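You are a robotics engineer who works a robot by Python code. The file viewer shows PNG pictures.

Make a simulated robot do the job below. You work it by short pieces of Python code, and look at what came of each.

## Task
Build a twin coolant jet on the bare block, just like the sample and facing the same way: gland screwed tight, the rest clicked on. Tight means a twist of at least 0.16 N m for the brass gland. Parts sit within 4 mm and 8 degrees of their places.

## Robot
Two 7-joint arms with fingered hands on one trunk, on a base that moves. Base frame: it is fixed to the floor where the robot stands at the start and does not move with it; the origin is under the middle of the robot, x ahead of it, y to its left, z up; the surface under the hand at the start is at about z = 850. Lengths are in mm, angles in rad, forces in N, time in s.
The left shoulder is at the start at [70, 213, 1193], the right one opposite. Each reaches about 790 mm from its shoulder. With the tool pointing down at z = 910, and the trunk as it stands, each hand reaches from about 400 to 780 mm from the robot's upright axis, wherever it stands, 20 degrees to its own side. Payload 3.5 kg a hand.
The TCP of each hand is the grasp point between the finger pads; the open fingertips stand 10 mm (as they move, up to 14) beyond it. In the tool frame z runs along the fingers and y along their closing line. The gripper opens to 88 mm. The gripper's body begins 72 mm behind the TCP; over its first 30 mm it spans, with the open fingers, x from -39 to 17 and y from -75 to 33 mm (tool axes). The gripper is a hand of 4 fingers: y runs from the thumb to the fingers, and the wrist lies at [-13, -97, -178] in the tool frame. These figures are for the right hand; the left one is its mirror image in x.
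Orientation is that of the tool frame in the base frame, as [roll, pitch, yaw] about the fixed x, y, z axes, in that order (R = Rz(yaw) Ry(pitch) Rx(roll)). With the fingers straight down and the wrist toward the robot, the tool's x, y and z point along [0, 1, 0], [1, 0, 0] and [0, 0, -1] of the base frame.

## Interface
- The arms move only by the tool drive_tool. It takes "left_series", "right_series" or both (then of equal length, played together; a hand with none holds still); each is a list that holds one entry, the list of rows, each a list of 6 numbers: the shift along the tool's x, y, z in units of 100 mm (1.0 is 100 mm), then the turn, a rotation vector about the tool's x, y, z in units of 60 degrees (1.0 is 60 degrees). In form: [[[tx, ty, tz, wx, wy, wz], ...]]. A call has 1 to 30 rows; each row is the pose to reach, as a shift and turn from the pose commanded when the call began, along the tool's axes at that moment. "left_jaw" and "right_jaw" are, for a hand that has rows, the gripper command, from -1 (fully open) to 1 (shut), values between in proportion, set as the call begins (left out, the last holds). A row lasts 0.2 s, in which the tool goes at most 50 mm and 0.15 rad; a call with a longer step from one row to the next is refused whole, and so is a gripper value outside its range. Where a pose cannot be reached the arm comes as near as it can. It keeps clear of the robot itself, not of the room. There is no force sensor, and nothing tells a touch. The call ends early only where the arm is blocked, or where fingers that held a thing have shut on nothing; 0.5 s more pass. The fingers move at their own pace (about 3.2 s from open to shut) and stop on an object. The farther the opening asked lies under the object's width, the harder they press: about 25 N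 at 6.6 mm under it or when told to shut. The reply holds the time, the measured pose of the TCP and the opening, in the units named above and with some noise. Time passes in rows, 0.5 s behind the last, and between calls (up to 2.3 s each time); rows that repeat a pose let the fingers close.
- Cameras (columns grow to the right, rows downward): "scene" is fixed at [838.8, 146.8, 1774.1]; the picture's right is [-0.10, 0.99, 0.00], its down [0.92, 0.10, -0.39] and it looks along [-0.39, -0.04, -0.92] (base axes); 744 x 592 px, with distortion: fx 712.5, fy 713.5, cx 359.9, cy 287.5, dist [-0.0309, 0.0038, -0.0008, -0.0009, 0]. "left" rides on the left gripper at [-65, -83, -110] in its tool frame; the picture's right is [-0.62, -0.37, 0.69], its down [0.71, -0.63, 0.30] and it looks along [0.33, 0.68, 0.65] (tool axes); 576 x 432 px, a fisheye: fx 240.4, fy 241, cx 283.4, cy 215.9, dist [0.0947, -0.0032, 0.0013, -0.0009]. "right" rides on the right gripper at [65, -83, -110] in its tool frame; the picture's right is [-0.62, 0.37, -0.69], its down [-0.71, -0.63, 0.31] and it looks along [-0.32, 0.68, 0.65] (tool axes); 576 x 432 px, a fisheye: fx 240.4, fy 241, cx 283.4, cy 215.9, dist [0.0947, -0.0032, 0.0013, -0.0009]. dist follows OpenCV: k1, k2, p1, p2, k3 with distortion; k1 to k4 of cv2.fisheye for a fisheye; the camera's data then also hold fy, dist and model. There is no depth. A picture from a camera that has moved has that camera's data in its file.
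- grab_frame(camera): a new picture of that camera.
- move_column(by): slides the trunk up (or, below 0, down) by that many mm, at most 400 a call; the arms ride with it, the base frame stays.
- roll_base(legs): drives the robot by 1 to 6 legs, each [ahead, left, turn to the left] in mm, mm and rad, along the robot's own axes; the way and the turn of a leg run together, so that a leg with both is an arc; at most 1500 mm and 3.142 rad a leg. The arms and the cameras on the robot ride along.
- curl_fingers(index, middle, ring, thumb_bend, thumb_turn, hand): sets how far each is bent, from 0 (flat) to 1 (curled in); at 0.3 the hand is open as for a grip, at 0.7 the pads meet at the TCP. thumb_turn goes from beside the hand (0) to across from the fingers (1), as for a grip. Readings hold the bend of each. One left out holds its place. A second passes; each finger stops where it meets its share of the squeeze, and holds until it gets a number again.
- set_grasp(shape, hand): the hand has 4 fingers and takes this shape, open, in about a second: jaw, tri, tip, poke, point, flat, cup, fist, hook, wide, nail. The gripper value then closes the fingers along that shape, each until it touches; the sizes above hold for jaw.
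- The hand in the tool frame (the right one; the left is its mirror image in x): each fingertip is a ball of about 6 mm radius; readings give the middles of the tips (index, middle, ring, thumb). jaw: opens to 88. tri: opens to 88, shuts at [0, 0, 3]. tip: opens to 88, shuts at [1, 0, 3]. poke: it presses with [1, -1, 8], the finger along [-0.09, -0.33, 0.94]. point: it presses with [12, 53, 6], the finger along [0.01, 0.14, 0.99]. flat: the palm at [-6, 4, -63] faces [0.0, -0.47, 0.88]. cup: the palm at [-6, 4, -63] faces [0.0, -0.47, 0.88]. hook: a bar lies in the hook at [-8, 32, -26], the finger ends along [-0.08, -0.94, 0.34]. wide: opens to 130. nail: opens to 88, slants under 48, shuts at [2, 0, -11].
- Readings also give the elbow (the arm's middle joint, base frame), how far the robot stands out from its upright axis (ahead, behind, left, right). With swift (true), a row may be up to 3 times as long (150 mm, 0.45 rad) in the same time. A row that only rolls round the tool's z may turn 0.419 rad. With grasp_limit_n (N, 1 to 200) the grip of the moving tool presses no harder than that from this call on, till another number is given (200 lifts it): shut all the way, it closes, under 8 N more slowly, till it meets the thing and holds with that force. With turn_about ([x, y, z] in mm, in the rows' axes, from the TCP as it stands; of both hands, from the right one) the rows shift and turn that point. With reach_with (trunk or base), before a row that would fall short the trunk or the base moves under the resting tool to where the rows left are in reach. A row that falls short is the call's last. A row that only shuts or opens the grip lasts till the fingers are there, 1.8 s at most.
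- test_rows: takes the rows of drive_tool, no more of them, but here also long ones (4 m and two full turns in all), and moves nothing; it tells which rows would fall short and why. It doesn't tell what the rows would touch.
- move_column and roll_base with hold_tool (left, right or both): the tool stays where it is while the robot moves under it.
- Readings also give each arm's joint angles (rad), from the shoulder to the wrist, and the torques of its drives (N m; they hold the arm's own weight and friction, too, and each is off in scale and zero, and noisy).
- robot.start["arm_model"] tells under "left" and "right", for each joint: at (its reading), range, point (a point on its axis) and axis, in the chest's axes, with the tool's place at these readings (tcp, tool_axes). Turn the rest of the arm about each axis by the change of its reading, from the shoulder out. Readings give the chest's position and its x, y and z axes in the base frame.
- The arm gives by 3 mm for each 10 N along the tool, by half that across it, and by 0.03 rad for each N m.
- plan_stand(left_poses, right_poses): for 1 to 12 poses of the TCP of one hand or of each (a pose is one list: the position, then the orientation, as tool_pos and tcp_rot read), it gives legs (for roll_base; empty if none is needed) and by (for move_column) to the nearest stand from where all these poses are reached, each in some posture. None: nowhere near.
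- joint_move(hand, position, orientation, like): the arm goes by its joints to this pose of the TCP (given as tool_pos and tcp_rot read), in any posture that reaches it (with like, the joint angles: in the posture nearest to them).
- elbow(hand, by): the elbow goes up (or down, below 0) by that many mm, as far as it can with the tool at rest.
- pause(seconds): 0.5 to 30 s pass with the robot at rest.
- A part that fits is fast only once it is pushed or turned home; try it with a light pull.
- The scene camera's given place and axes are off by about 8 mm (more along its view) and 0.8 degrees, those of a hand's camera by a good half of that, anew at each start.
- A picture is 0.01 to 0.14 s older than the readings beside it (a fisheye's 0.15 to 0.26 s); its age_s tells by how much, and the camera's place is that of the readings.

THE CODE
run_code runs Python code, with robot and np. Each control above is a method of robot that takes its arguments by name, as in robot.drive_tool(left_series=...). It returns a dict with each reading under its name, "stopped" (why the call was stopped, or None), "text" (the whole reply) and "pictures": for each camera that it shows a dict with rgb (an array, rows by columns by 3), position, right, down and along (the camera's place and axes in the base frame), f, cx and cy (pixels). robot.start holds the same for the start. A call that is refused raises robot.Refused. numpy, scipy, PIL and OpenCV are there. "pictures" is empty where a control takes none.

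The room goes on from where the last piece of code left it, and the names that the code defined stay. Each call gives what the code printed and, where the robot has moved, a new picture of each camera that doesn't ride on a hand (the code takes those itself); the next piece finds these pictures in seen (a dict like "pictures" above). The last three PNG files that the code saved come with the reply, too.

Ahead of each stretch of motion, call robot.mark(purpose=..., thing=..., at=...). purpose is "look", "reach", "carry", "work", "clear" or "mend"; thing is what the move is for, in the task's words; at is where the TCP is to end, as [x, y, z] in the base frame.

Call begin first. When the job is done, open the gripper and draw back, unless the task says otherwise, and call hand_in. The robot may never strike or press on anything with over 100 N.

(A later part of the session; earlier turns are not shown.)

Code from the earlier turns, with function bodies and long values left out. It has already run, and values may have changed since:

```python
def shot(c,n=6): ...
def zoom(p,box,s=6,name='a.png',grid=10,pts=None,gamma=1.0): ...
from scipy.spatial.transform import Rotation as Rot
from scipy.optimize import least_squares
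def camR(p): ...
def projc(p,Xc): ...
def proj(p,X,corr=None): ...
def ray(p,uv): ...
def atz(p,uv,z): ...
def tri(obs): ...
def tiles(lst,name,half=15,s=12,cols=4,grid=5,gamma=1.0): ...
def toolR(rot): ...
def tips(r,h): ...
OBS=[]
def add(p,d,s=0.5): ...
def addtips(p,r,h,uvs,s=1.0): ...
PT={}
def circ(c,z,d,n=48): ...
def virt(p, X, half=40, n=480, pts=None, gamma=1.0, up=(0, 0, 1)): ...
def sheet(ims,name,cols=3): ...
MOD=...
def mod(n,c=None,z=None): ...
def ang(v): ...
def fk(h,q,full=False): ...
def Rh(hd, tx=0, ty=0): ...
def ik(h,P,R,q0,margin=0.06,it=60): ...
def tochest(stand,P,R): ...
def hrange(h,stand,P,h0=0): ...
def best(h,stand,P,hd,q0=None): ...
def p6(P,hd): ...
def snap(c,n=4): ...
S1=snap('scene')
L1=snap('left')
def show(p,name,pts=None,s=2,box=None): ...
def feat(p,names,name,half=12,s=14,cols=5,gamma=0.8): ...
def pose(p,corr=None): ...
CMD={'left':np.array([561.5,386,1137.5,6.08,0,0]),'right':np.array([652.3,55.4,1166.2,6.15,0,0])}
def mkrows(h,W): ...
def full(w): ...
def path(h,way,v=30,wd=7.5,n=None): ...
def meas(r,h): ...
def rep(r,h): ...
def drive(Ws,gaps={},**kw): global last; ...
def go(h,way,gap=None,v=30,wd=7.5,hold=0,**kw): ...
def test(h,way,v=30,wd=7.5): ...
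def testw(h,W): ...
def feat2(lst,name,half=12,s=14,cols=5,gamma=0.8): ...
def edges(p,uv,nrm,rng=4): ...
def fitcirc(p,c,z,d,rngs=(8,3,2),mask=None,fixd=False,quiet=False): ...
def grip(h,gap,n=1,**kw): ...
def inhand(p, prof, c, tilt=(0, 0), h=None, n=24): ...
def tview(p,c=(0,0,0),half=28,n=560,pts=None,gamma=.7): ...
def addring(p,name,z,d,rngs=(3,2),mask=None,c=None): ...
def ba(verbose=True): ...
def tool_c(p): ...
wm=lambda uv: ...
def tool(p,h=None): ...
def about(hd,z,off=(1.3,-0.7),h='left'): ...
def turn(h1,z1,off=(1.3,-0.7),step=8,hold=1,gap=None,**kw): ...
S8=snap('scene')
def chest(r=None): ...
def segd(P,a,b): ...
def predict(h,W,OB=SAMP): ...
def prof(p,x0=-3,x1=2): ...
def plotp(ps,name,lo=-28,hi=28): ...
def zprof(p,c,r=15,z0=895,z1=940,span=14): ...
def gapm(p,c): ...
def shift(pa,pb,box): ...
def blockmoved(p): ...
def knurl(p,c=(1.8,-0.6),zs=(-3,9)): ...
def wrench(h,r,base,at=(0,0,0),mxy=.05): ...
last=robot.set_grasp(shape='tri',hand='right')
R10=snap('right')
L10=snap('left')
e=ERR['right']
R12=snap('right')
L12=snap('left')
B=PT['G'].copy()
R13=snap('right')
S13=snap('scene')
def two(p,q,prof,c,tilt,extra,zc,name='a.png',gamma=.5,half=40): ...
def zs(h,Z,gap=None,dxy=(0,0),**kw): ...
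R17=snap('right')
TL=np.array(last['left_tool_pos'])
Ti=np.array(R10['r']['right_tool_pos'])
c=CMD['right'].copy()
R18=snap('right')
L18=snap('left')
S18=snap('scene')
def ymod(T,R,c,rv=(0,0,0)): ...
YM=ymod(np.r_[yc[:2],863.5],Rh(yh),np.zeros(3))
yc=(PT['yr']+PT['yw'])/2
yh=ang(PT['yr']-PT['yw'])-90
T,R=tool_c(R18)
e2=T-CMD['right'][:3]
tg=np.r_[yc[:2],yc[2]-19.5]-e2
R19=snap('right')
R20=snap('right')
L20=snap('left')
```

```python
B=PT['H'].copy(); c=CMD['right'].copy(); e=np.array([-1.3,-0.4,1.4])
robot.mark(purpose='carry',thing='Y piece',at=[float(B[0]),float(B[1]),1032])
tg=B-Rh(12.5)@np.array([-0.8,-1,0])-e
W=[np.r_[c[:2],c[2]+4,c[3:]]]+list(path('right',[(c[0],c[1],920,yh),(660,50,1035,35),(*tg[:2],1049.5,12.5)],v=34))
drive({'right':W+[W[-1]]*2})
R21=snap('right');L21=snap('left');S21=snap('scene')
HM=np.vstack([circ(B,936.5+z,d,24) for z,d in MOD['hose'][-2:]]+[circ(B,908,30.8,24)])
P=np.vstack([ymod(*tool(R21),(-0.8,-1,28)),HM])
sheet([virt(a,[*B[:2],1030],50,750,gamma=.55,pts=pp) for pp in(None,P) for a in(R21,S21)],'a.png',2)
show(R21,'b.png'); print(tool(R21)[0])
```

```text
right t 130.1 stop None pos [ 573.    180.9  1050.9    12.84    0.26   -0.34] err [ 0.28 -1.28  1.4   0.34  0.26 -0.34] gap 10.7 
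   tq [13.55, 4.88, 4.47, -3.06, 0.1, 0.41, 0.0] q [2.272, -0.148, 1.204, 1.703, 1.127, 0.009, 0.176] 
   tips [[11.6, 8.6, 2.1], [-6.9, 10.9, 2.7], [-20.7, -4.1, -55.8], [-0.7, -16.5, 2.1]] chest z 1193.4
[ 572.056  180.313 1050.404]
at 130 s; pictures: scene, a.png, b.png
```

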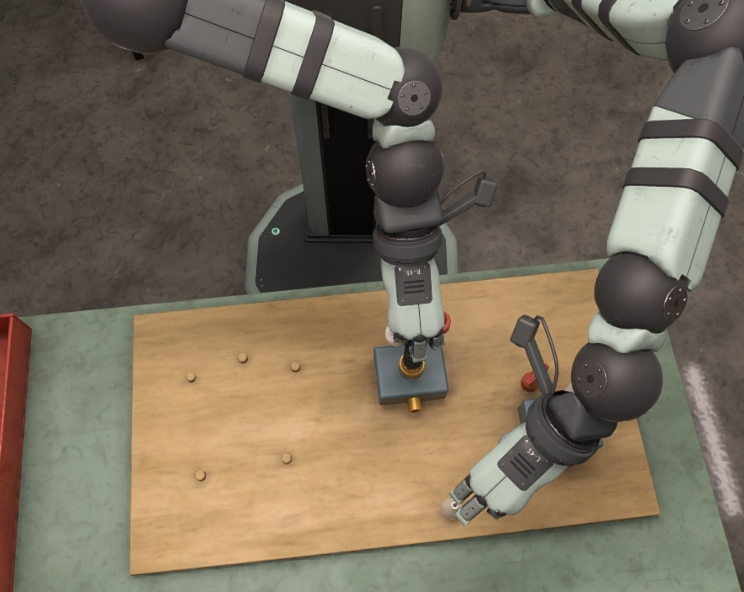

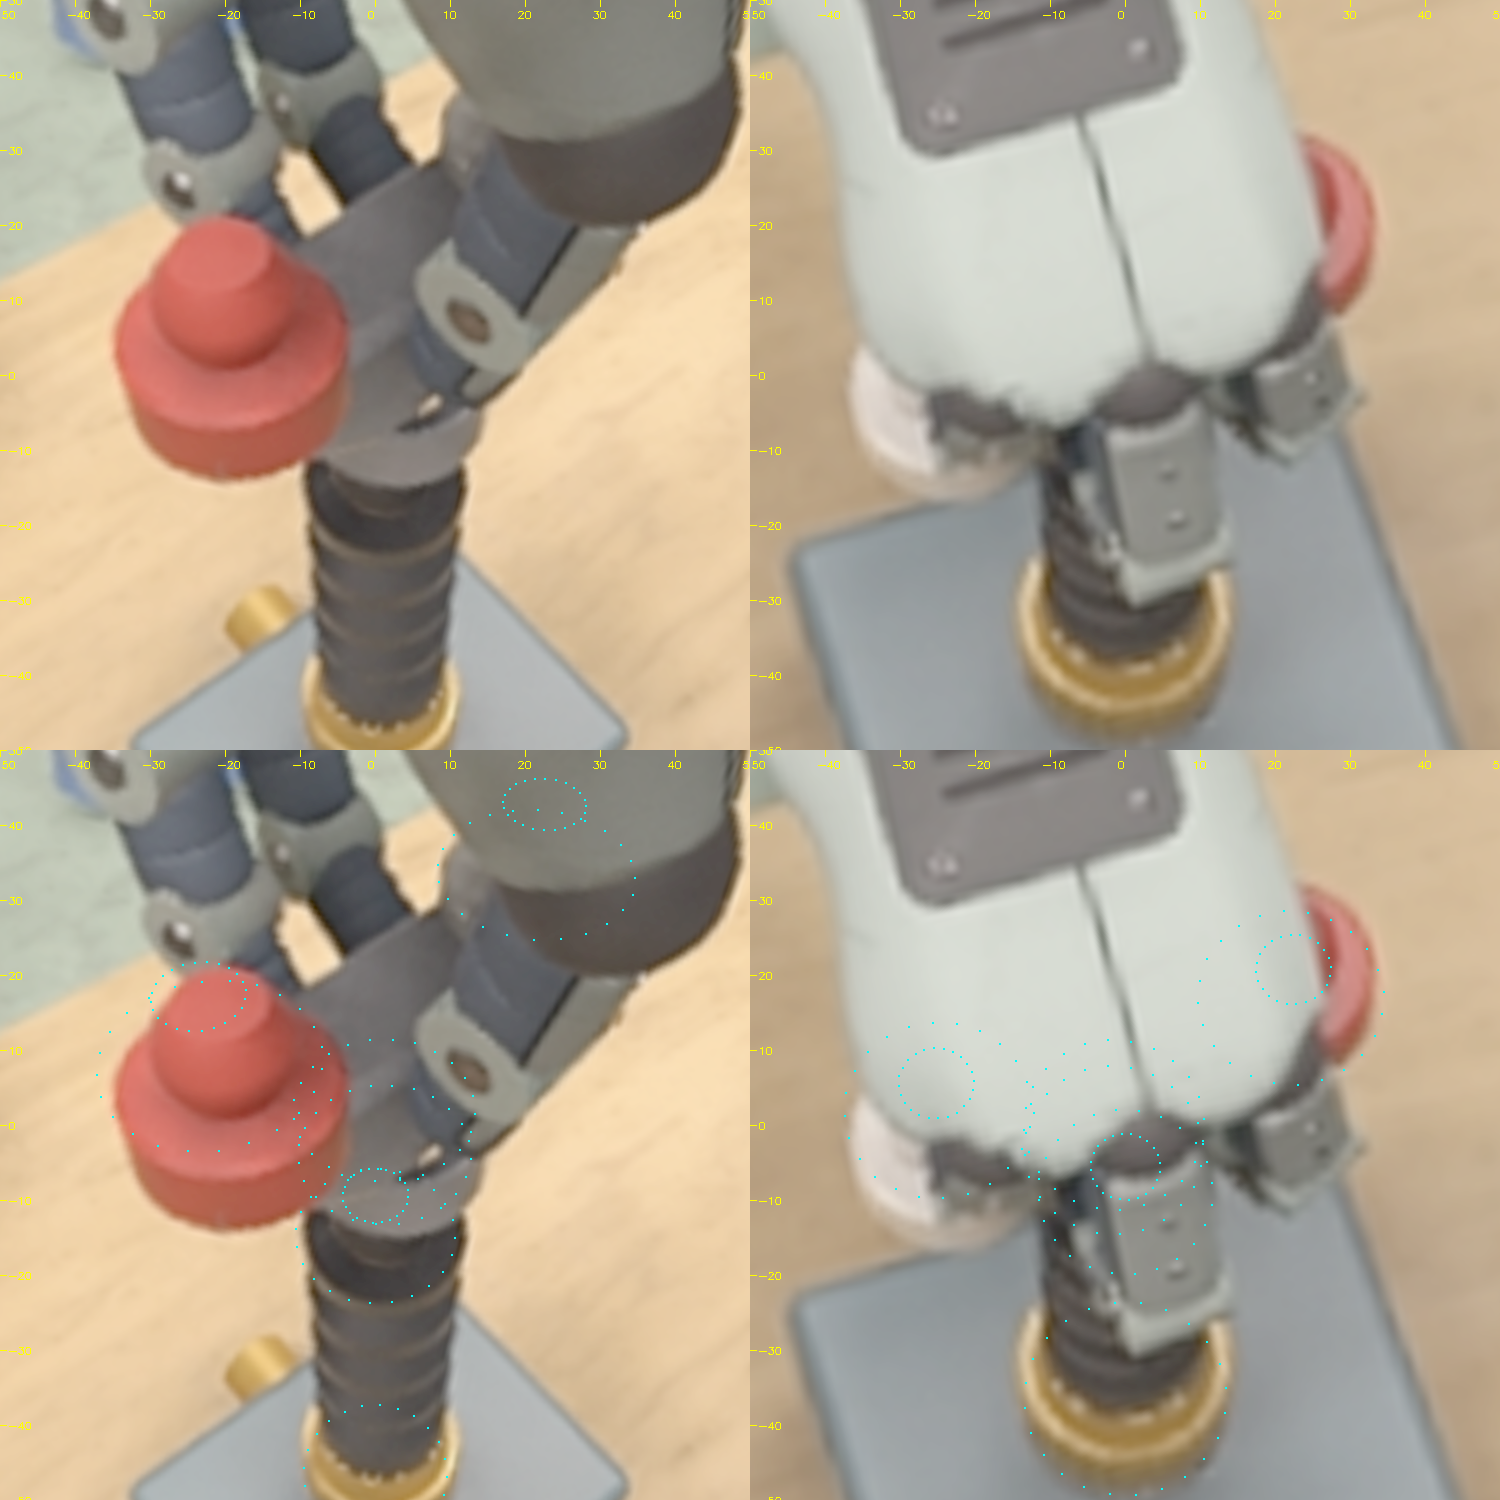

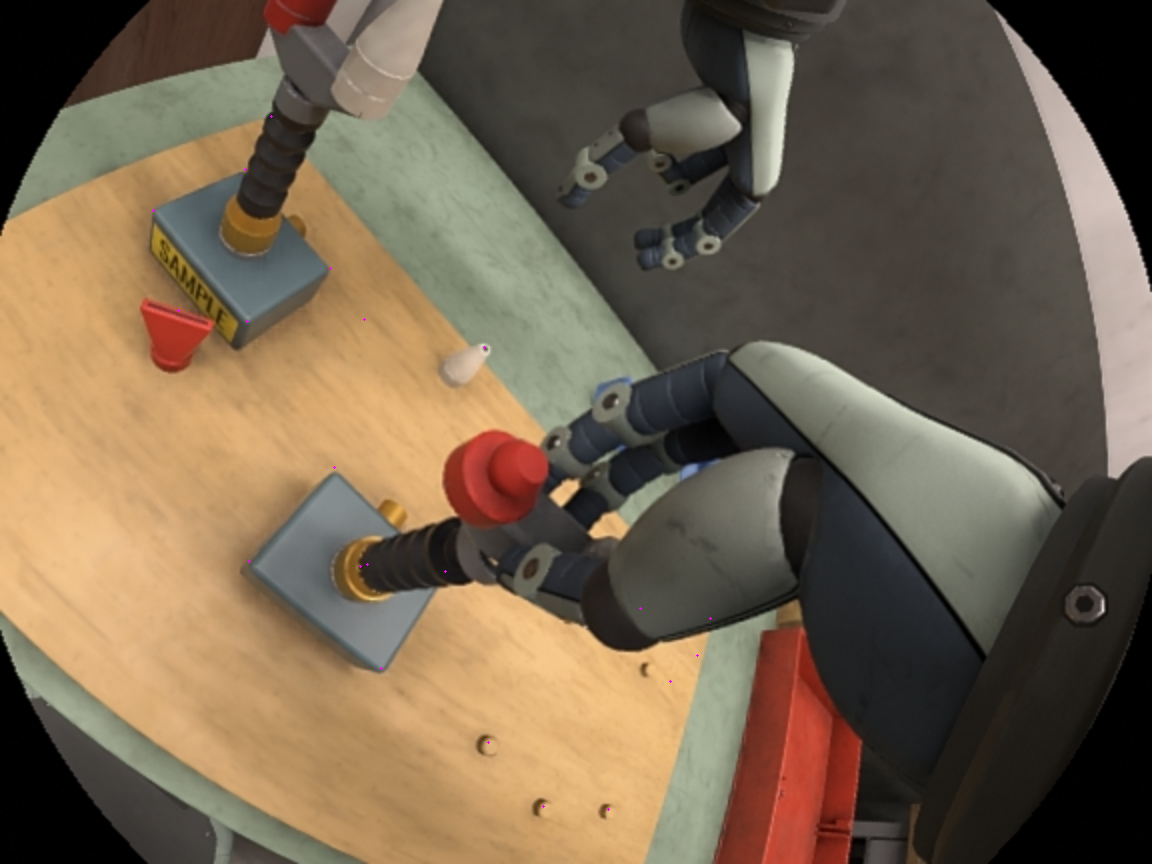

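```python
def arc(x,z,d,a0,a1,st=8):
    a=np.radians(np.arange(a0,a1+.1,st)); return np.c_[x+d/2*np.cos(a),d/2*np.sin(a),-z+0*a]
def fitpose(views,T,R,x0,prior,rngs=(4,2.5,1.5,1.5),dims=()):
    # views: (picture, function dims->list of curves in part frame); x = c(3), rotvec deg(3), dims
    x=np.r_[x0,dims].astype(float); xs=x.copy()
    def W(x,Q): return T+(Q@Rot.from_rotvec(np.radians(x[3:6])).as_matrix().T+x[:3])@R.T
    for rng in rngs:
        D=[]
        for p,fn in views:
            for i,Q in enumerate(fn(x[6:])):
                uv=proj(p,W(x,Q)); tg=np.gradient(uv,axis=0); n=np.c_[tg[:,1],-tg[:,0]]; n/=np.linalg.norm(n,axis=1)[:,None]
                e_,gm=edges(p,uv,n,rng if p['cam']!='scene' else min(rng,2)); D.append((p,fn,i,e_,n,gm>1.5))
        f=lambda x:np.concatenate([((proj(p,W(x,fn(x[6:])[i]))-e_)*n).sum(1)[ok]/0.5 for p,fn,i,e_,n,ok in D]+[(x-xs)/prior])
        s=least_squares(f,x,loss='cauchy',f_scale=0.5*rng); x=s.x
    print('fit',x.round(2),'sd',np.sqrt(np.diag(np.linalg.pinv(s.jac.T@s.jac))).round(2),'mad px',(np.median(np.abs(s.fun))*.5).round(2))
    return x,[np.vstack([W(x,Q) for Q in fn(x[6:])]) for p,fn in views]
YD=np.array([47.5,9.6,37.3,24,26,24.])
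def yR(d,white=(-20,75),base=(-125,-15)):
    d=YD if len(d)==0 else d
    return [arc(24,d[0],d[1],0,345,15),arc(24,d[2],d[3],-165,-140),arc(24,d[2],d[3],15,60),arc(24,d[2],d[3],-130,5),arc(24,d[4],d[3],-135,5),arc(0,0,d[5],*base),arc(-24,d[2],d[3],*white)]
x19,P19=fitpose([(R19,yR)],*tool(R19),[-1,-2.5,28.5,0,0,0],[3,3,3,.2,.2,1,1,1,1,.3,2,.5],dims=YD); YD=x19[6:]
add(R21,dict(wh=proj(R21,PT['wh'])[0]),50)
xh,Ph=fitpose([(R21,lambda d:[arc(0,66.8,24,-150,45)])],*tool(R21),np.r_[tool(R21)[1].T@(np.r_[B[:2],936.5]-tool(R21)[0]),0,0,0],[3,3,.01,.01,.01,.01]); OBS.pop()
yS=lambda d:[arc(24,YD[2],YD[3],-72,8),arc(-24,YD[2],YD[3],185,220),arc(-24,YD[4],YD[3],90,165),arc(24,YD[4],YD[3],25,45)]
x21,P21=fitpose([(R21,lambda d:yR(d,(35,80),(-125,-10))),(S21,yS)],*tool(R21),[-1,-3,28.5,0,0,-5],[3,3,3,5,5,5])
x21b,_=fitpose([(R21,lambda d:yR(d,(35,80),(-125,-10)))],*tool(R21),x21,[3,3,3,5,5,5])
sheet([tview(R19,(0,0,0),45,600,gamma=.6,pts=P19[0]),tview(R21,(0,0,10),45,600,gamma=.6,pts=np.vstack([P21[0],Ph[0]])),virt(S21,[*B[:2],1050],45,600,gamma=.6,pts=P21[1])],'a.png')
```

```text
fit [ 0.11 -4.74 25.52 -0.03 -0.02 -1.97 48.4   9.73 36.67 23.91 27.06 23.83] sd [0.29 0.37 0.82 0.2  0.19 0.49 0.66 0.17 0.64 0.19 0.63 0.59] mad px 0.17
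fit [ -0.13  -2.27 113.9    0.     0.     0.  ] sd [0.18 0.18 0.01 0.01 0.01 0.01] mad px 0.24
fit [-0.34 -4.35 26.95  0.72  0.02 -4.44] sd [0.2  0.2  0.32 0.34 0.25 0.38] mad px 0.33
fit [ 0.2  -4.95 25.45  0.08  0.04 -4.25] sd [0.21 0.21 0.39 0.35 0.22 0.44] mad px 0.16
at 130 s; pictures: a.png
```

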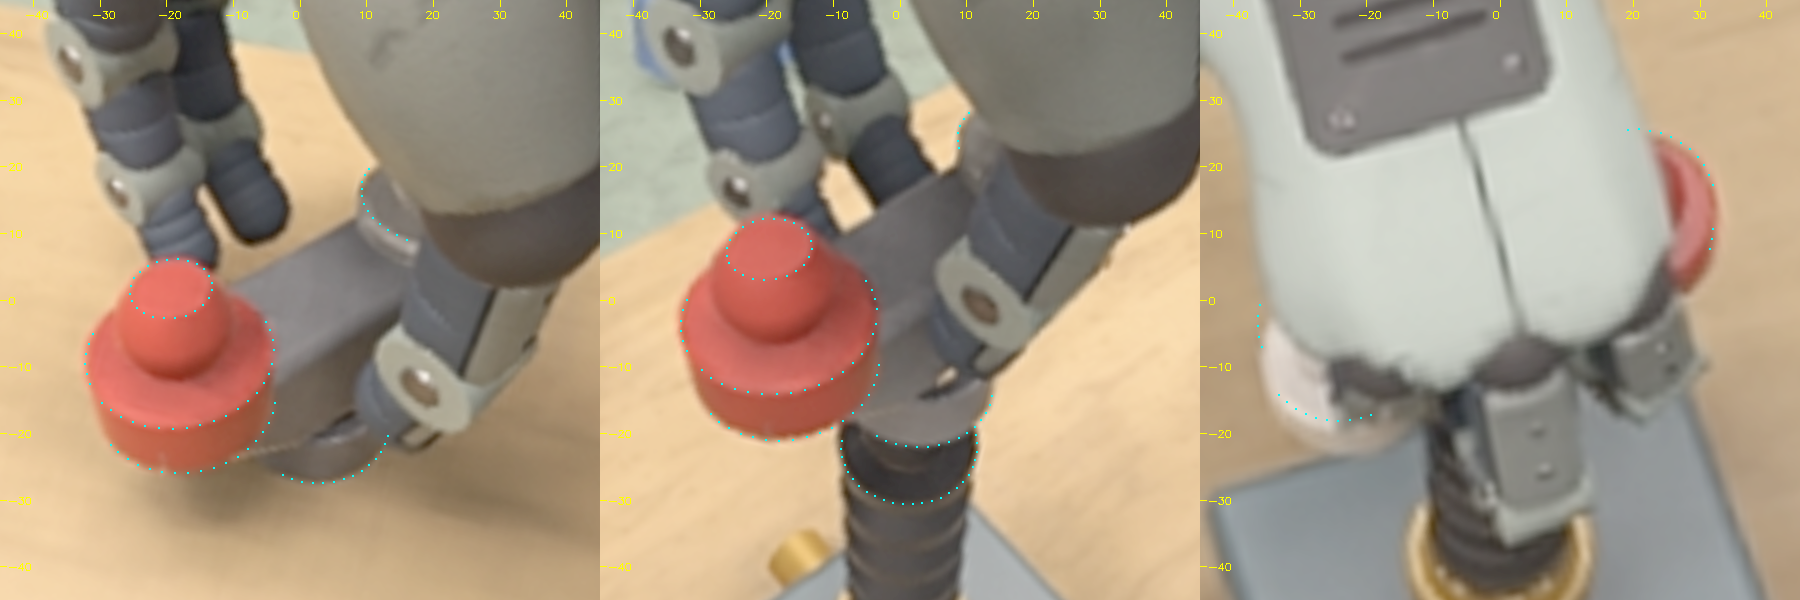

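```python
YD=np.array([47.6,9.8,37,24.4,26.5,24.,24.2])
def yR(d,white=(-20,75),base=(-125,-15),wtop=False):
    d=YD if len(d)==0 else d; s=d[6]
    return [arc(s,d[0],d[1],0,345,15),arc(s,d[2],d[3],-165,60),arc(s,d[4],d[3],-135,5),arc(0,0,d[5],*base),arc(-s,d[2],d[3],*white)]+([arc(-s,d[0],d[1],45,225,15)] if wtop else [])
def yS0(d):
    s=d[6]; return [arc(s,d[0],d[1],0,345,15),arc(-s,d[0],d[1],0,345,15),arc(s,d[2],d[3],-130,10),arc(-s,d[2],d[3],170,310),arc(s,d[4],d[3],40,110),arc(-s,d[4],d[3],70,140)]
TY,RY=np.r_[yc[:2],863.7],Rh(yh)
x18,P18=fitpose([(R18,lambda d:yR(d,(35,100),(-110,-15),True)),(S13,yS0)],TY,RY,[0,0,0,0,0,0],[2,2,.3,.1,.1,2,1,1,1,1,2,1,.5],dims=YD,rngs=(2.5,1.5,1.5)); YD=x18[6:]
x19,P19=fitpose([(R19,lambda d:yR(d,(35,80)))],*tool(R19),[-1,-3,28,0,0,0],[3,3,3,3,3,5],rngs=(2.5,1.5,1.5))
x21b,P21b=fitpose([(R21,lambda d:yR(d,(35,80),(-125,-10)))],*tool(R21),[-1,-3.3,28,0,0,-3],[3,3,3,5,5,5],rngs=(2.5,1.5,1.5))
s_=YD[6]
yS=lambda d:[arc(s_,YD[2],YD[3],-56,10,5),arc(-s_,YD[2],YD[3],205,225,5),arc(-s_,YD[4],YD[3],105,185,5)]
x21s,P21s=fitpose([(S21,yS)],*tool(R21),[-1,-1.3,28,0,0,-7],[3,3,.1,.1,.1,5])
sheet([tview(R18,(0,0,35),45,600,gamma=.6,pts=P18[0]),virt(S13,[*yc[:2],895],45,600,gamma=.6,pts=P18[1]),tview(R19,(0,0,10),45,600,gamma=.6,pts=P19[0]),tview(R21,(0,0,10),45,600,gamma=.6,pts=P21b[0]),virt(S21,[*B[:2],1050],45,600,gamma=.8,pts=P21s[0]),virt(S21,[*B[:2],1050],45,600,gamma=1.2)],'a.png')
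```

```text
fit [ 0.09 -0.17  0.04  0.04  0.11 -0.18 48.13  9.94 36.25 24.8  26.46 24.42 23.93] sd [0.19 0.13 0.3  0.14 0.26 0.19 0.34 0.13 0.38 0.14 0.44 0.44 0.08] mad px 0.21
fit [-0.97 -3.23 28.06  0.29  0.08 -0.63] sd [0.26 0.25 0.45 0.33 0.31 0.29] mad px 0.22
fit [-0.78 -3.68 27.55  0.37  0.07 -3.06] sd [0.22 0.23 0.41 0.32 0.24 0.26] mad px 0.24
fit [-0.23 -1.42 28.   -0.    0.   -9.26] sd [0.28 0.34 0.1  0.1  0.1  0.76] mad px 0.22
at 130 s; pictures: a.png
```

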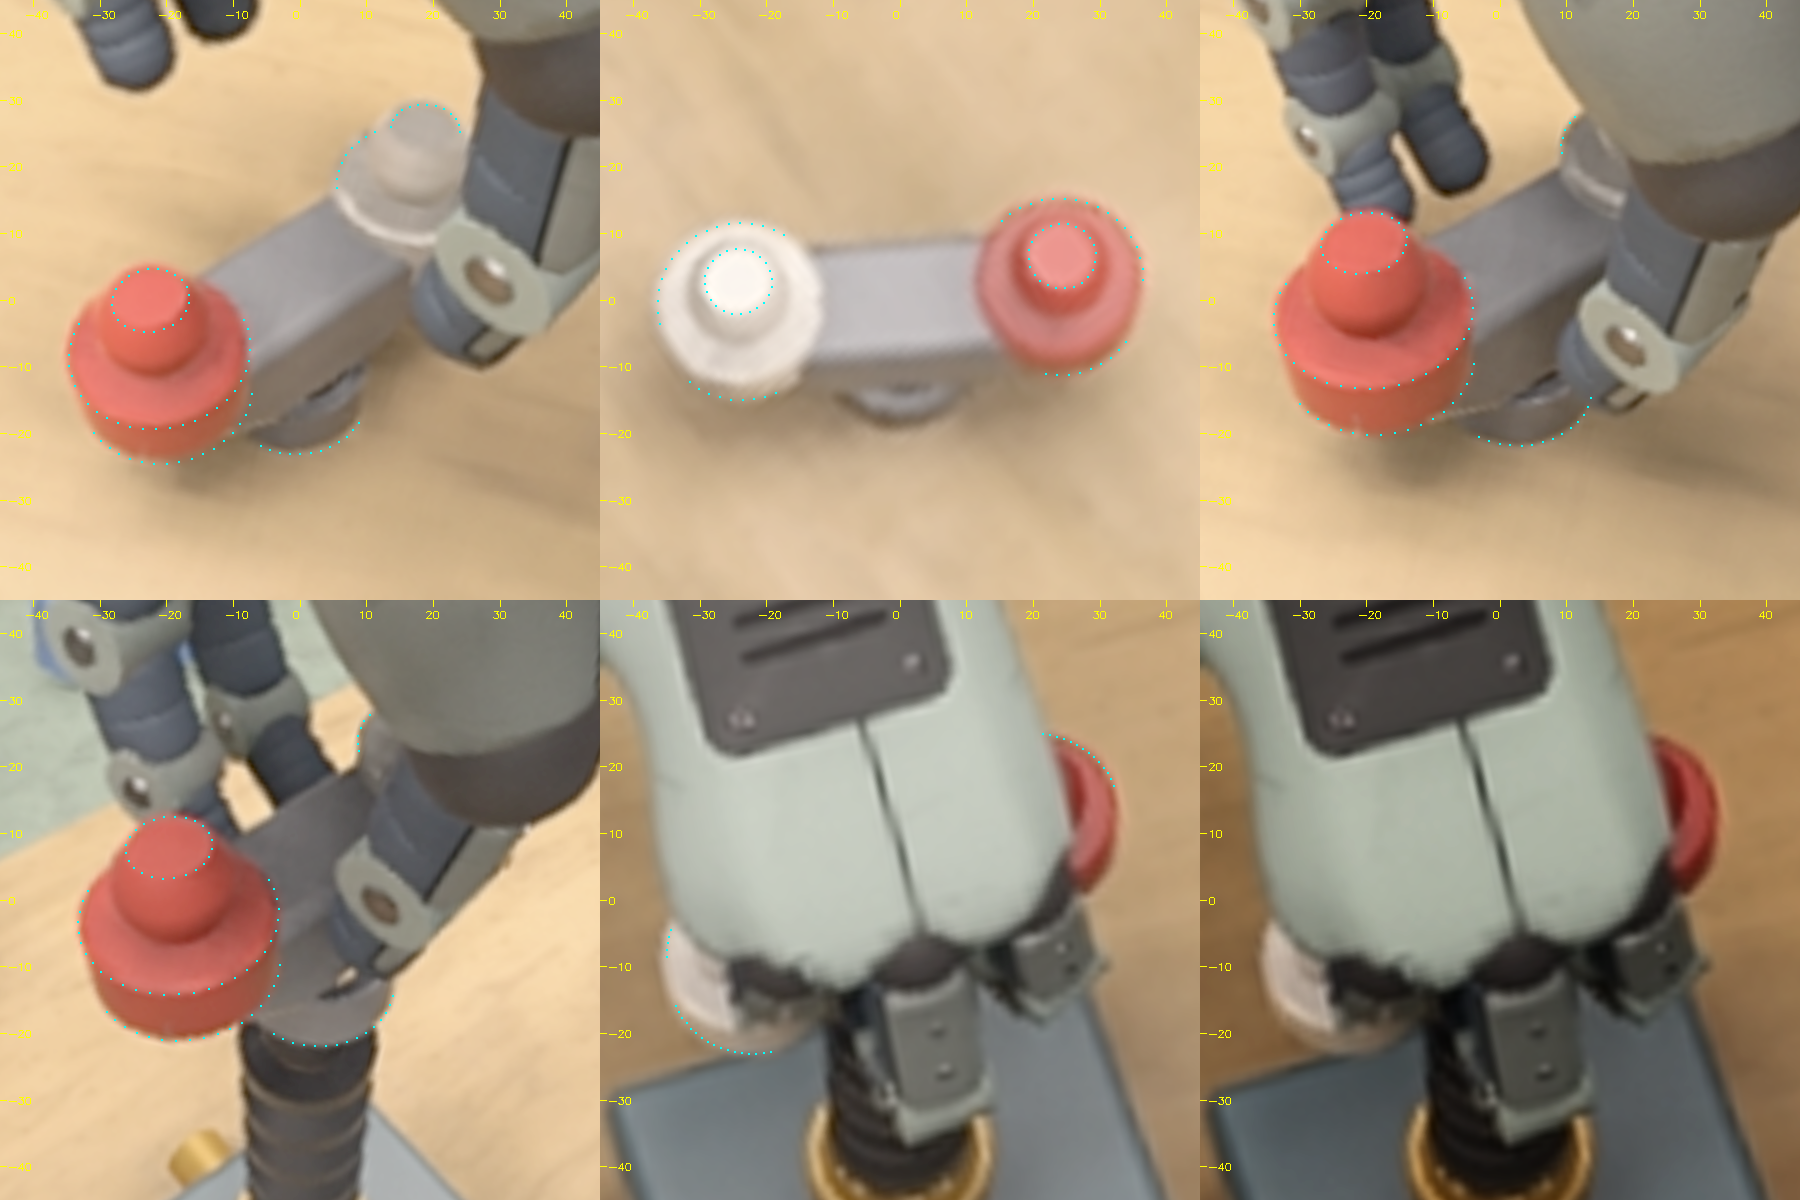

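```python
c=CMD['right'].copy(); d=Rh(12.5)@np.array([0.7,1.2,0])+(Rh(12.5)-Rh(8.5))@np.array([-0.8,-3.5,0])
go('right',[(c[0]+d[0],c[1]+d[1],1044,8.5)],v=3,wd=2,hold=2)
R22=snap('right');S22=snap('scene')
def ychk(Rp,Sp,x0):
    xa,Pa=fitpose([(Rp,lambda d:yR(d,(35,80),(-125,-10)))],*tool(Rp),x0,[3,3,3,5,5,5],rngs=(4,2.5,1.5,1.5))
    xs,Ps=fitpose([(Sp,yS)],*tool(Rp),[-1,-1.3,28,0,0,-7],[3,3,.1,.1,.1,5])
    xh,Ph=fitpose([(Rp,lambda d:[arc(0,66.8,24,-130,25),arc(0,52.6,24,-120,15)])],*tool(Rp),np.r_[tool(Rp)[1].T@(np.r_[B[:2],936.5]-tool(Rp)[0]),0,0,0],[3,3,.01,.01,.01,.01],rngs=(2.5,1.5,1.5))
    print('B in tool',tool(Rp)[1].T@(B-tool(Rp)[0]))
    sheet([tview(Rp,(0,0,10),45,800,gamma=.6,pts=np.vstack([Pa[0],Ph[0]])),virt(Sp,[*B[:2],1045],45,800,gamma=.8,pts=ymod(*tool(Rp),xa[:3],xa[3:6]))],'a.png',2)
    return xa,xs,xh
xa,xs,xh=ychk(R22,S22,x21b)
```

```text
right t 131.4 stop None pos [ 574.2   181.   1045.8     8.43   -0.15    0.06] err [ 0.36 -1.89  1.8  -0.07 -0.15  0.06] gap 10.7 
   tq [13.35, 4.86, 4.26, -3.3, 0.2, 0.53, 0.0] q [2.264, -0.19, 1.197, 1.676, 1.164, 0.003, 0.257] 
   tips [[7.4, 9.9, 2.0], [-6.4, 9.7, 2.4], [-20.7, -4.1, -55.8], [3.1, -15.4, 1.3]] chest z 1193.4
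fit [ 0.32 -4.41 27.67 -0.16 -0.58  6.23] sd [0.19 0.25 0.38 0.33 0.23 0.31] mad px 0.06
fit [ 0.79 -2.39 28.   -0.   -0.    9.01] sd [0.19 0.31 0.1  0.1  0.1  0.67] mad px 0.17
fit [ -0.75  -4.52 106.89  -0.     0.    -0.  ] sd [0.15 0.12 0.01 0.01 0.01 0.01] mad px 0.21
B in tool [-0.839 -1.841 28.619]
at 131 s; pictures: scene, a.png
```

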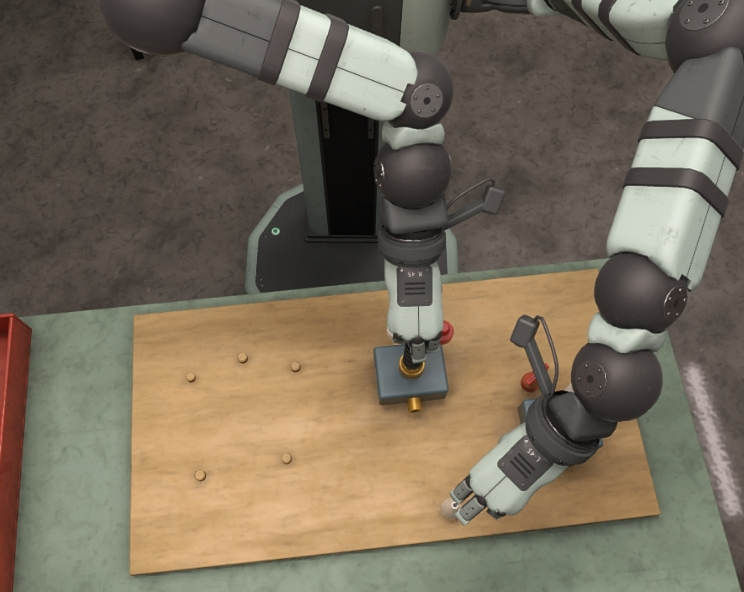

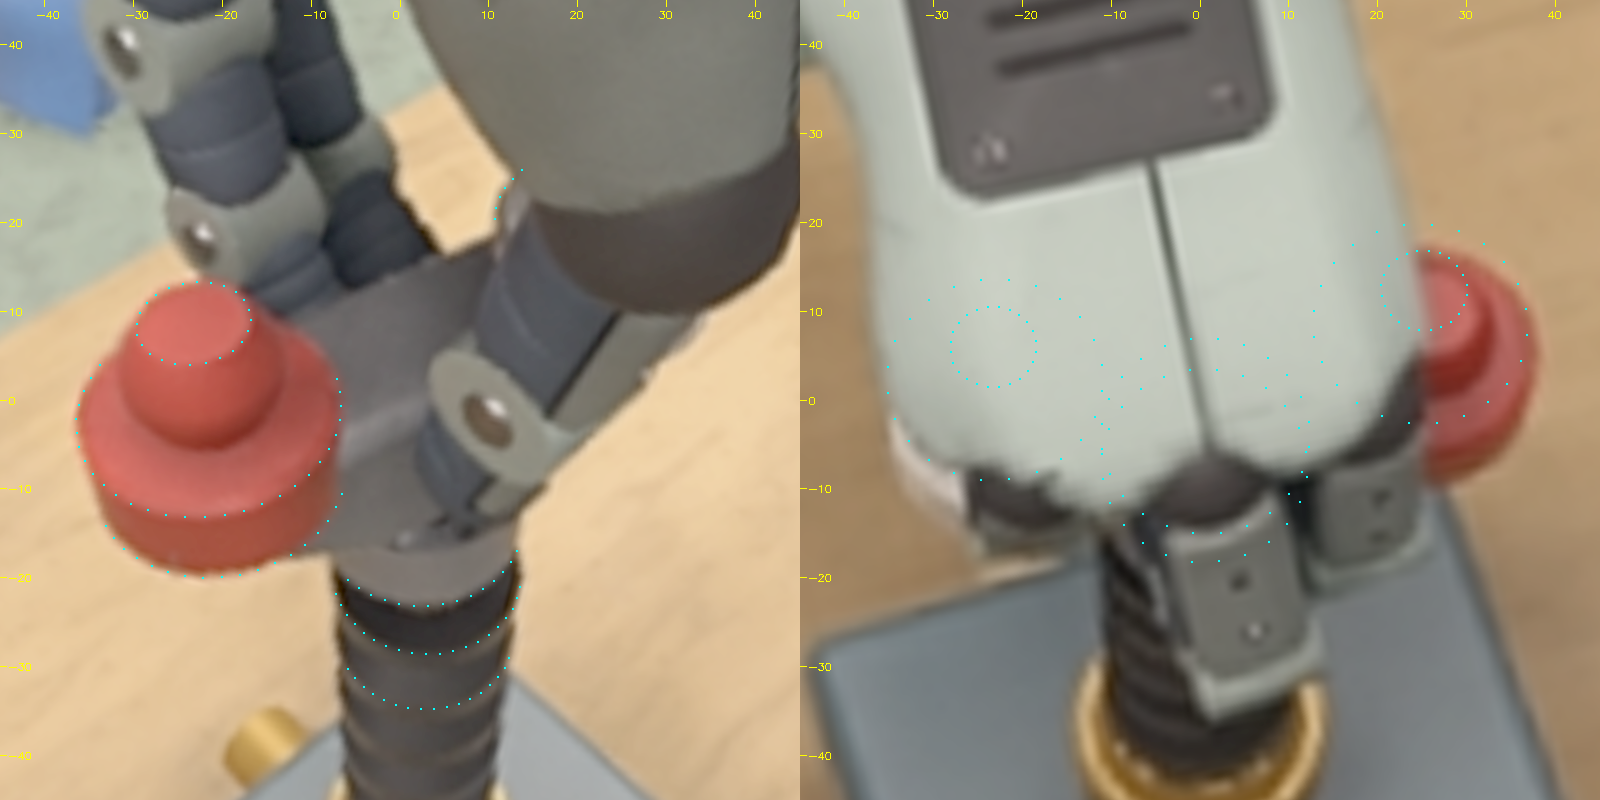

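```python
c=CMD['right'].copy(); d=Rh(8.5)@np.array([-1.1,0,0])+(Rh(8.5)-Rh(12.5))@np.array([0,-4,0])
w=np.r_[c[0]+d[0],c[1]+d[1],1039.8,12.5,0,0]
drive({'right':[np.r_[w[:2],1043.8,11,0,0],np.r_[w[:2],1042.5,12.5,0,0],np.r_[w[:2],1041,12.5,0,0],w,w]},{'right':0},grasp_limit_n=10)
R23=snap('right');S23=snap('scene')
xa,xs,xh=ychk(R23,S23,np.r_[xa[:5],1])
```

```text
right t 132.6 stop None pos [ 574.1   181.   1041.5    12.22    0.03   -0.23] err [ 0.15 -1.08  1.7  -0.28  0.03 -0.23] gap 12.0 
   tq [12.97, 4.19, 3.99, -3.03, 0.19, 0.47, 0.01] q [2.255, -0.162, 1.187, 1.707, 1.119, 0.031, 0.197] 
   tips [[8.2, 11.0, 4.8], [-7.1, 11.5, 3.8], [-20.7, -4.1, -55.8], [0.5, -14.0, 2.2]] chest z 1193.4
fit [-0.49 -4.43 28.13  2.1   1.24 -2.33] sd [0.23 0.24 0.39 0.32 0.26 0.28] mad px 0.2
fit [-1.1  -2.34 28.    0.   -0.    0.98] sd [0.22 0.35 0.1  0.1  0.1  0.59] mad px 0.2
fit [ -0.    -3.7  102.97  -0.    -0.     0.  ] sd [0.17 0.14 0.01 0.01 0.01 0.01] mad px 0.24
B in tool [ 0.035 -2.64  24.692]
at 133 s; pictures: scene, a.png
```

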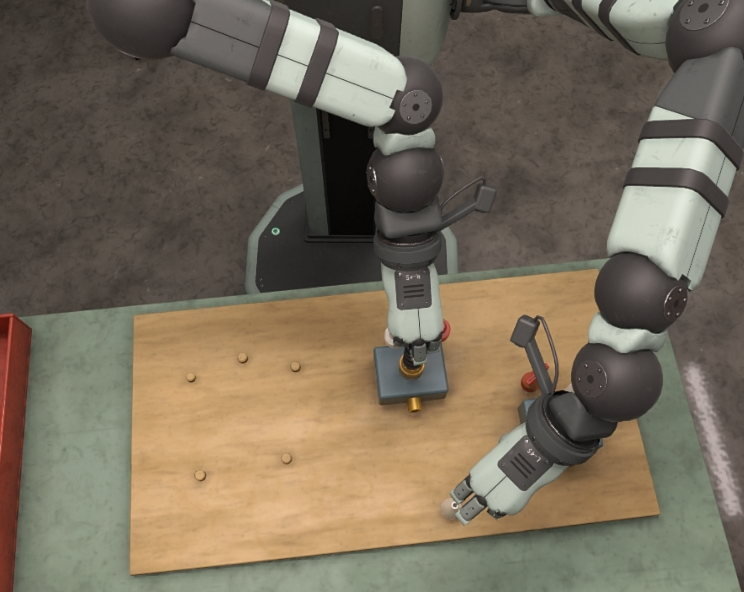

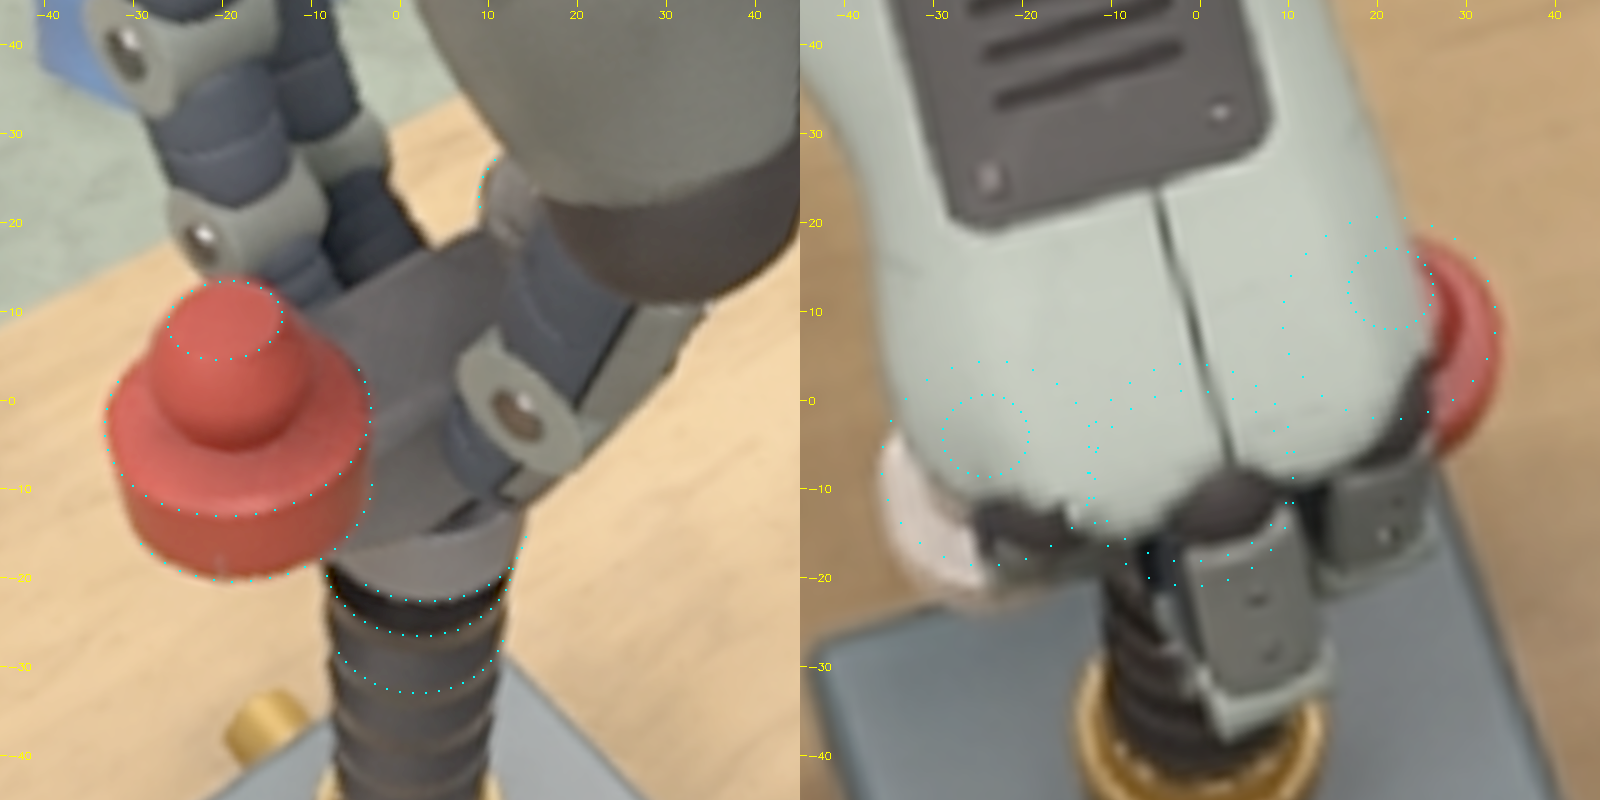

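```python
bY=(np.array(last['right_joint torques'])+R21['r']['right_joint torques'])/2
zs('right',[1037.7,1035.6,1035.6],dxy=(0.2,0.1)); print(wrench('right',last,bY,(0,-3,26)))
R24=snap('right');S24=snap('scene')
xa,xs,xh=ychk(R24,S24,xa)
```

```text
right t 133.3 stop None pos [ 573.5   181.5  1037.1    12.33    0.03   -0.29] err [-0.65 -0.68  1.5  -0.17  0.03 -0.29] gap 12.6 
   tq [13.12, 4.44, 4.15, -3.51, 0.24, 0.67, 0.03] q [2.248, -0.168, 1.18, 1.705, 1.114, 0.04, 0.201] 
   tips [[9.0, 9.9, 3.3], [-6.4, 10.6, 2.6], [-20.7, -4.1, -55.8], [0.9, -16.2, 3.5]] chest z 1193.4
(array([ 1.23,  0.49, -0.57, -0.  , -0.  , -0.01]), array([0.78, 0.56, 0.99, 0.05, 0.05, 0.06]), array([ 0.4,  0.6, -0.5,  0.5, -0.5, -0.1,  0. ]))
fit [ 0.06 -4.49 27.86  1.21  1.62 -2.24] sd [0.24 0.23 0.4  0.31 0.26 0.27] mad px 0.22
fit [-0.43 -2.17 28.    0.   -0.   -0.14] sd [0.18 0.29 0.1  0.1  0.1  0.72] mad px 0.07
fit [ 0.16 -4.39 98.82 -0.    0.    0.  ] sd [0.12 0.12 0.01 0.01 0.01 0.01] mad px 0.05
B in tool [ 0.024 -2.732 20.541]
at 133 s; pictures: scene, a.png
```

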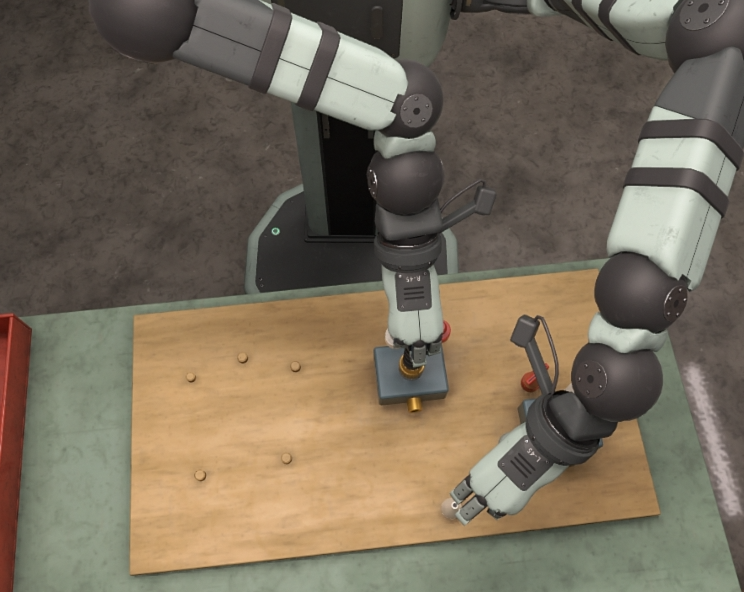

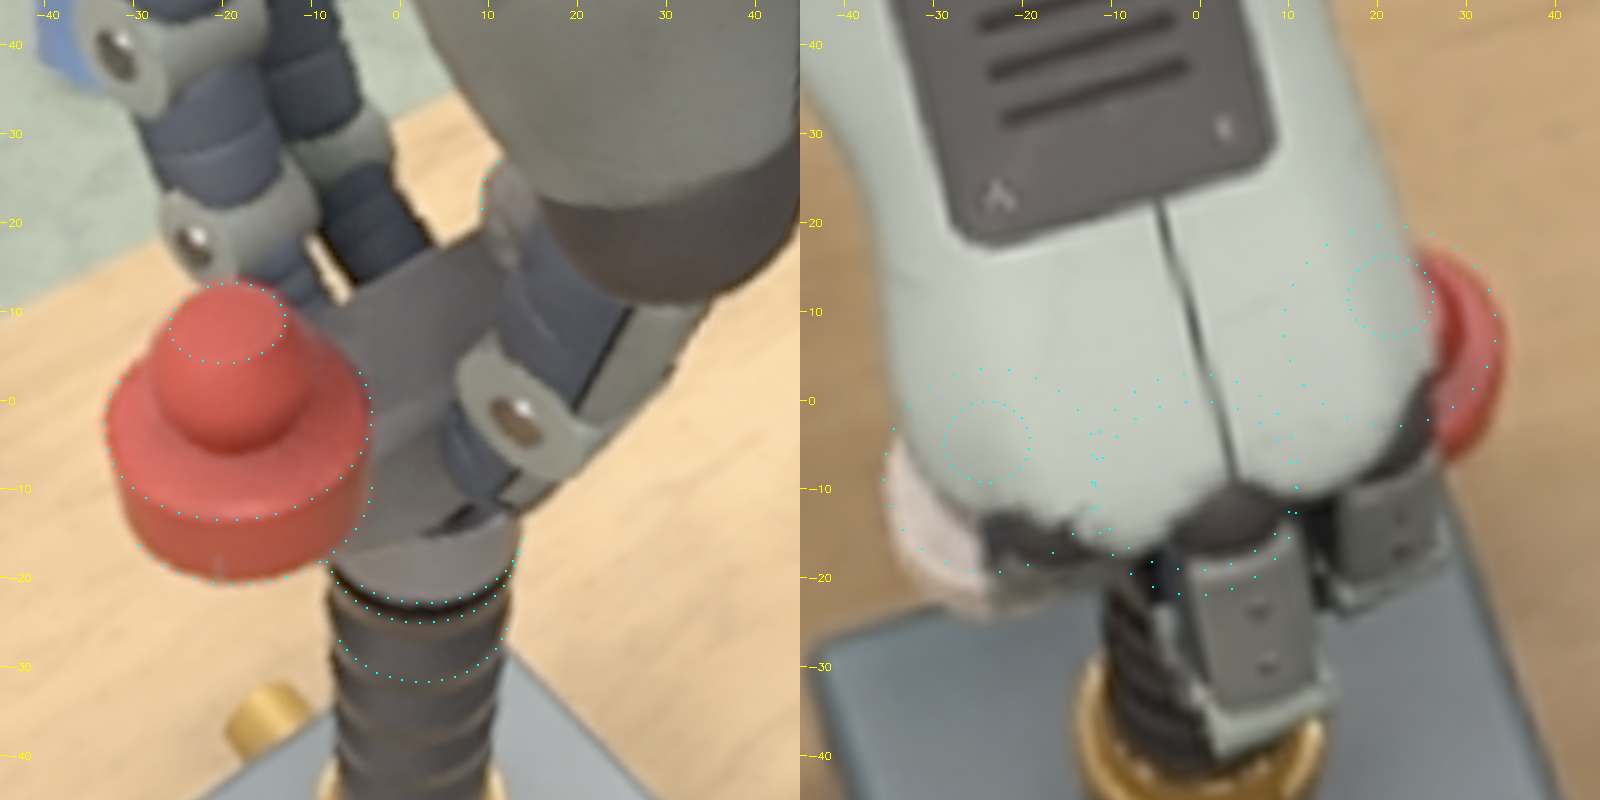

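```python
robot.mark(purpose='work',thing='Y piece',at=[float(B[0]+3),float(B[1]+1),1032])
c=CMD['right'].copy()
drive({'right':[np.r_[c[:2],z,11.7,0,0] for z in(1033.3,1031,1029,1027,1025.5,1025.5)]}); print(wrench('right',last,bY,(0,-3,26)))
R25=snap('right');S25=snap('scene')
xa,xs,xh=ychk(R25,S25,xa)
```

```text
right t 134.6 stop None pos [ 573.8   182.   1034.7    11.82   -0.26   -0.11] err [-0.35 -0.18  9.2   0.12 -0.26 -0.11] gap 13.3 
   tq [7.2, 3.09, 0.77, -0.93, 0.09, -0.9, -0.12] q [2.239, -0.176, 1.173, 1.702, 1.114, 0.051, 0.213] 
   tips [[7.1, 10.3, 3.2], [-6.4, 10.6, 2.6], [-20.7, -4.1, -55.8], [0.9, -16.2, 3.5]] chest z 1193.1
(array([  2.25,  -0.46, -15.68,   0.01,   0.03,  -0.03]), array([0.79, 0.56, 1.  , 0.05, 0.05, 0.06]), array([ 0.8, -2.1,  0.2,  1.4,  0.9,  1.3,  0.3]))
fit [-0.48 -4.23 26.44  0.58  0.52 -2.36] sd [0.24 0.24 0.42 0.33 0.26 0.31] mad px 0.21
fit [-0.97 -2.4  28.   -0.    0.   -1.82] sd [0.2  0.31 0.1  0.1  0.1  0.87] mad px 0.2
fit [-1.44 -3.21 95.98  0.    0.    0.  ] sd [0.17 0.16 0.01 0.01 0.01 0.01] mad px 0.25
B in tool [-0.936 -2.23  17.707]
at 135 s; pictures: scene, a.png
```

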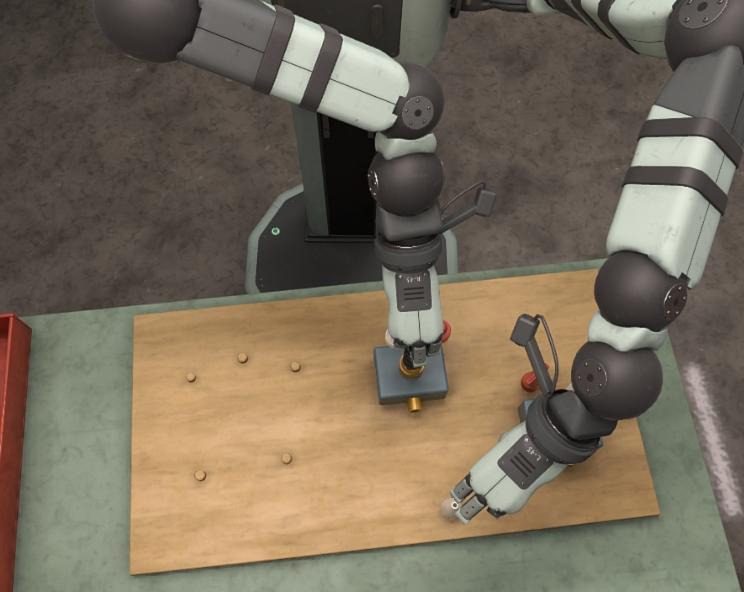

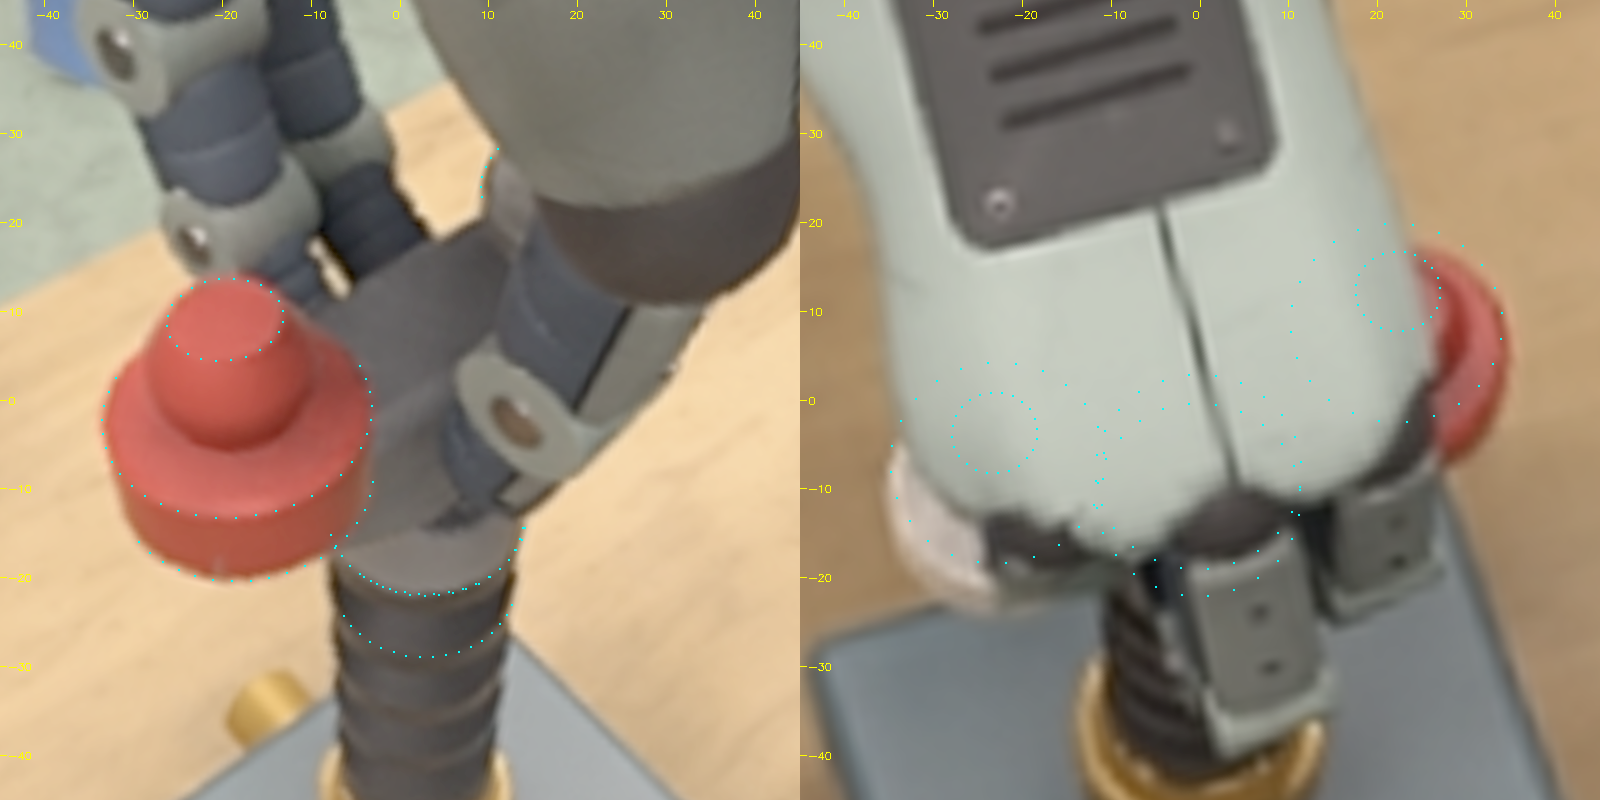

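```python
zs('right',[1029,1032.5,1035.5,1035.5]); print(wrench('right',last,bY,(0,-3,26)))
R26=snap('right');S26=snap('scene')
sheet([tview(p,(0,-3,25),20,560,gamma=.5) for p in(R24,R25,R26)]+[virt(L1,(619.6,376.3,1005),20,560,gamma=.5),virt(R26,(619.6,376.3,1005),40,560,gamma=.5)],'b.png')
xa,xs,xh=ychk(R26,S26,xa)
```

```text
right t 135.5 stop None pos [ 573.5   181.7  1034.3    11.93    0.26   -0.34] err [-0.65 -0.48 -1.2   0.23  0.26 -0.34] gap 13.0 
   tq [15.07, 6.15, 3.92, -3.72, 0.87, 1.1, 0.03] q [2.248, -0.171, 1.178, 1.705, 1.117, 0.035, 0.209] 
   tips [[7.0, 10.4, 3.1], [-6.9, 11.9, 3.2], [-20.7, -4.1, -55.8], [0.9, -16.2, 3.5]] chest z 1192.4
(array([ 1.75, -1.46,  3.86,  0.  , -0.01, -0.08]), array([0.78, 0.55, 0.99, 0.05, 0.05, 0.06]), array([-0. , -0.3, -0.2, -1.2, -0. , -0.7, -0.1]))
fit [-0.19 -3.93 27.75  0.18  0.82 -2.2 ] sd [0.23 0.23 0.39 0.3  0.25 0.25] mad px 0.08
fit [-0.9  -2.71 28.   -0.   -0.    2.01] sd [0.2  0.35 0.1  0.1  0.1  0.62] mad px 0.13
fit [-1.42 -2.54 98.2   0.    0.    0.  ] sd [0.17 0.13 0.01 0.01 0.01 0.01] mad px 0.22
B in tool [-0.621 -1.919 19.928]
at 136 s; pictures: scene, b.png, a.png
```

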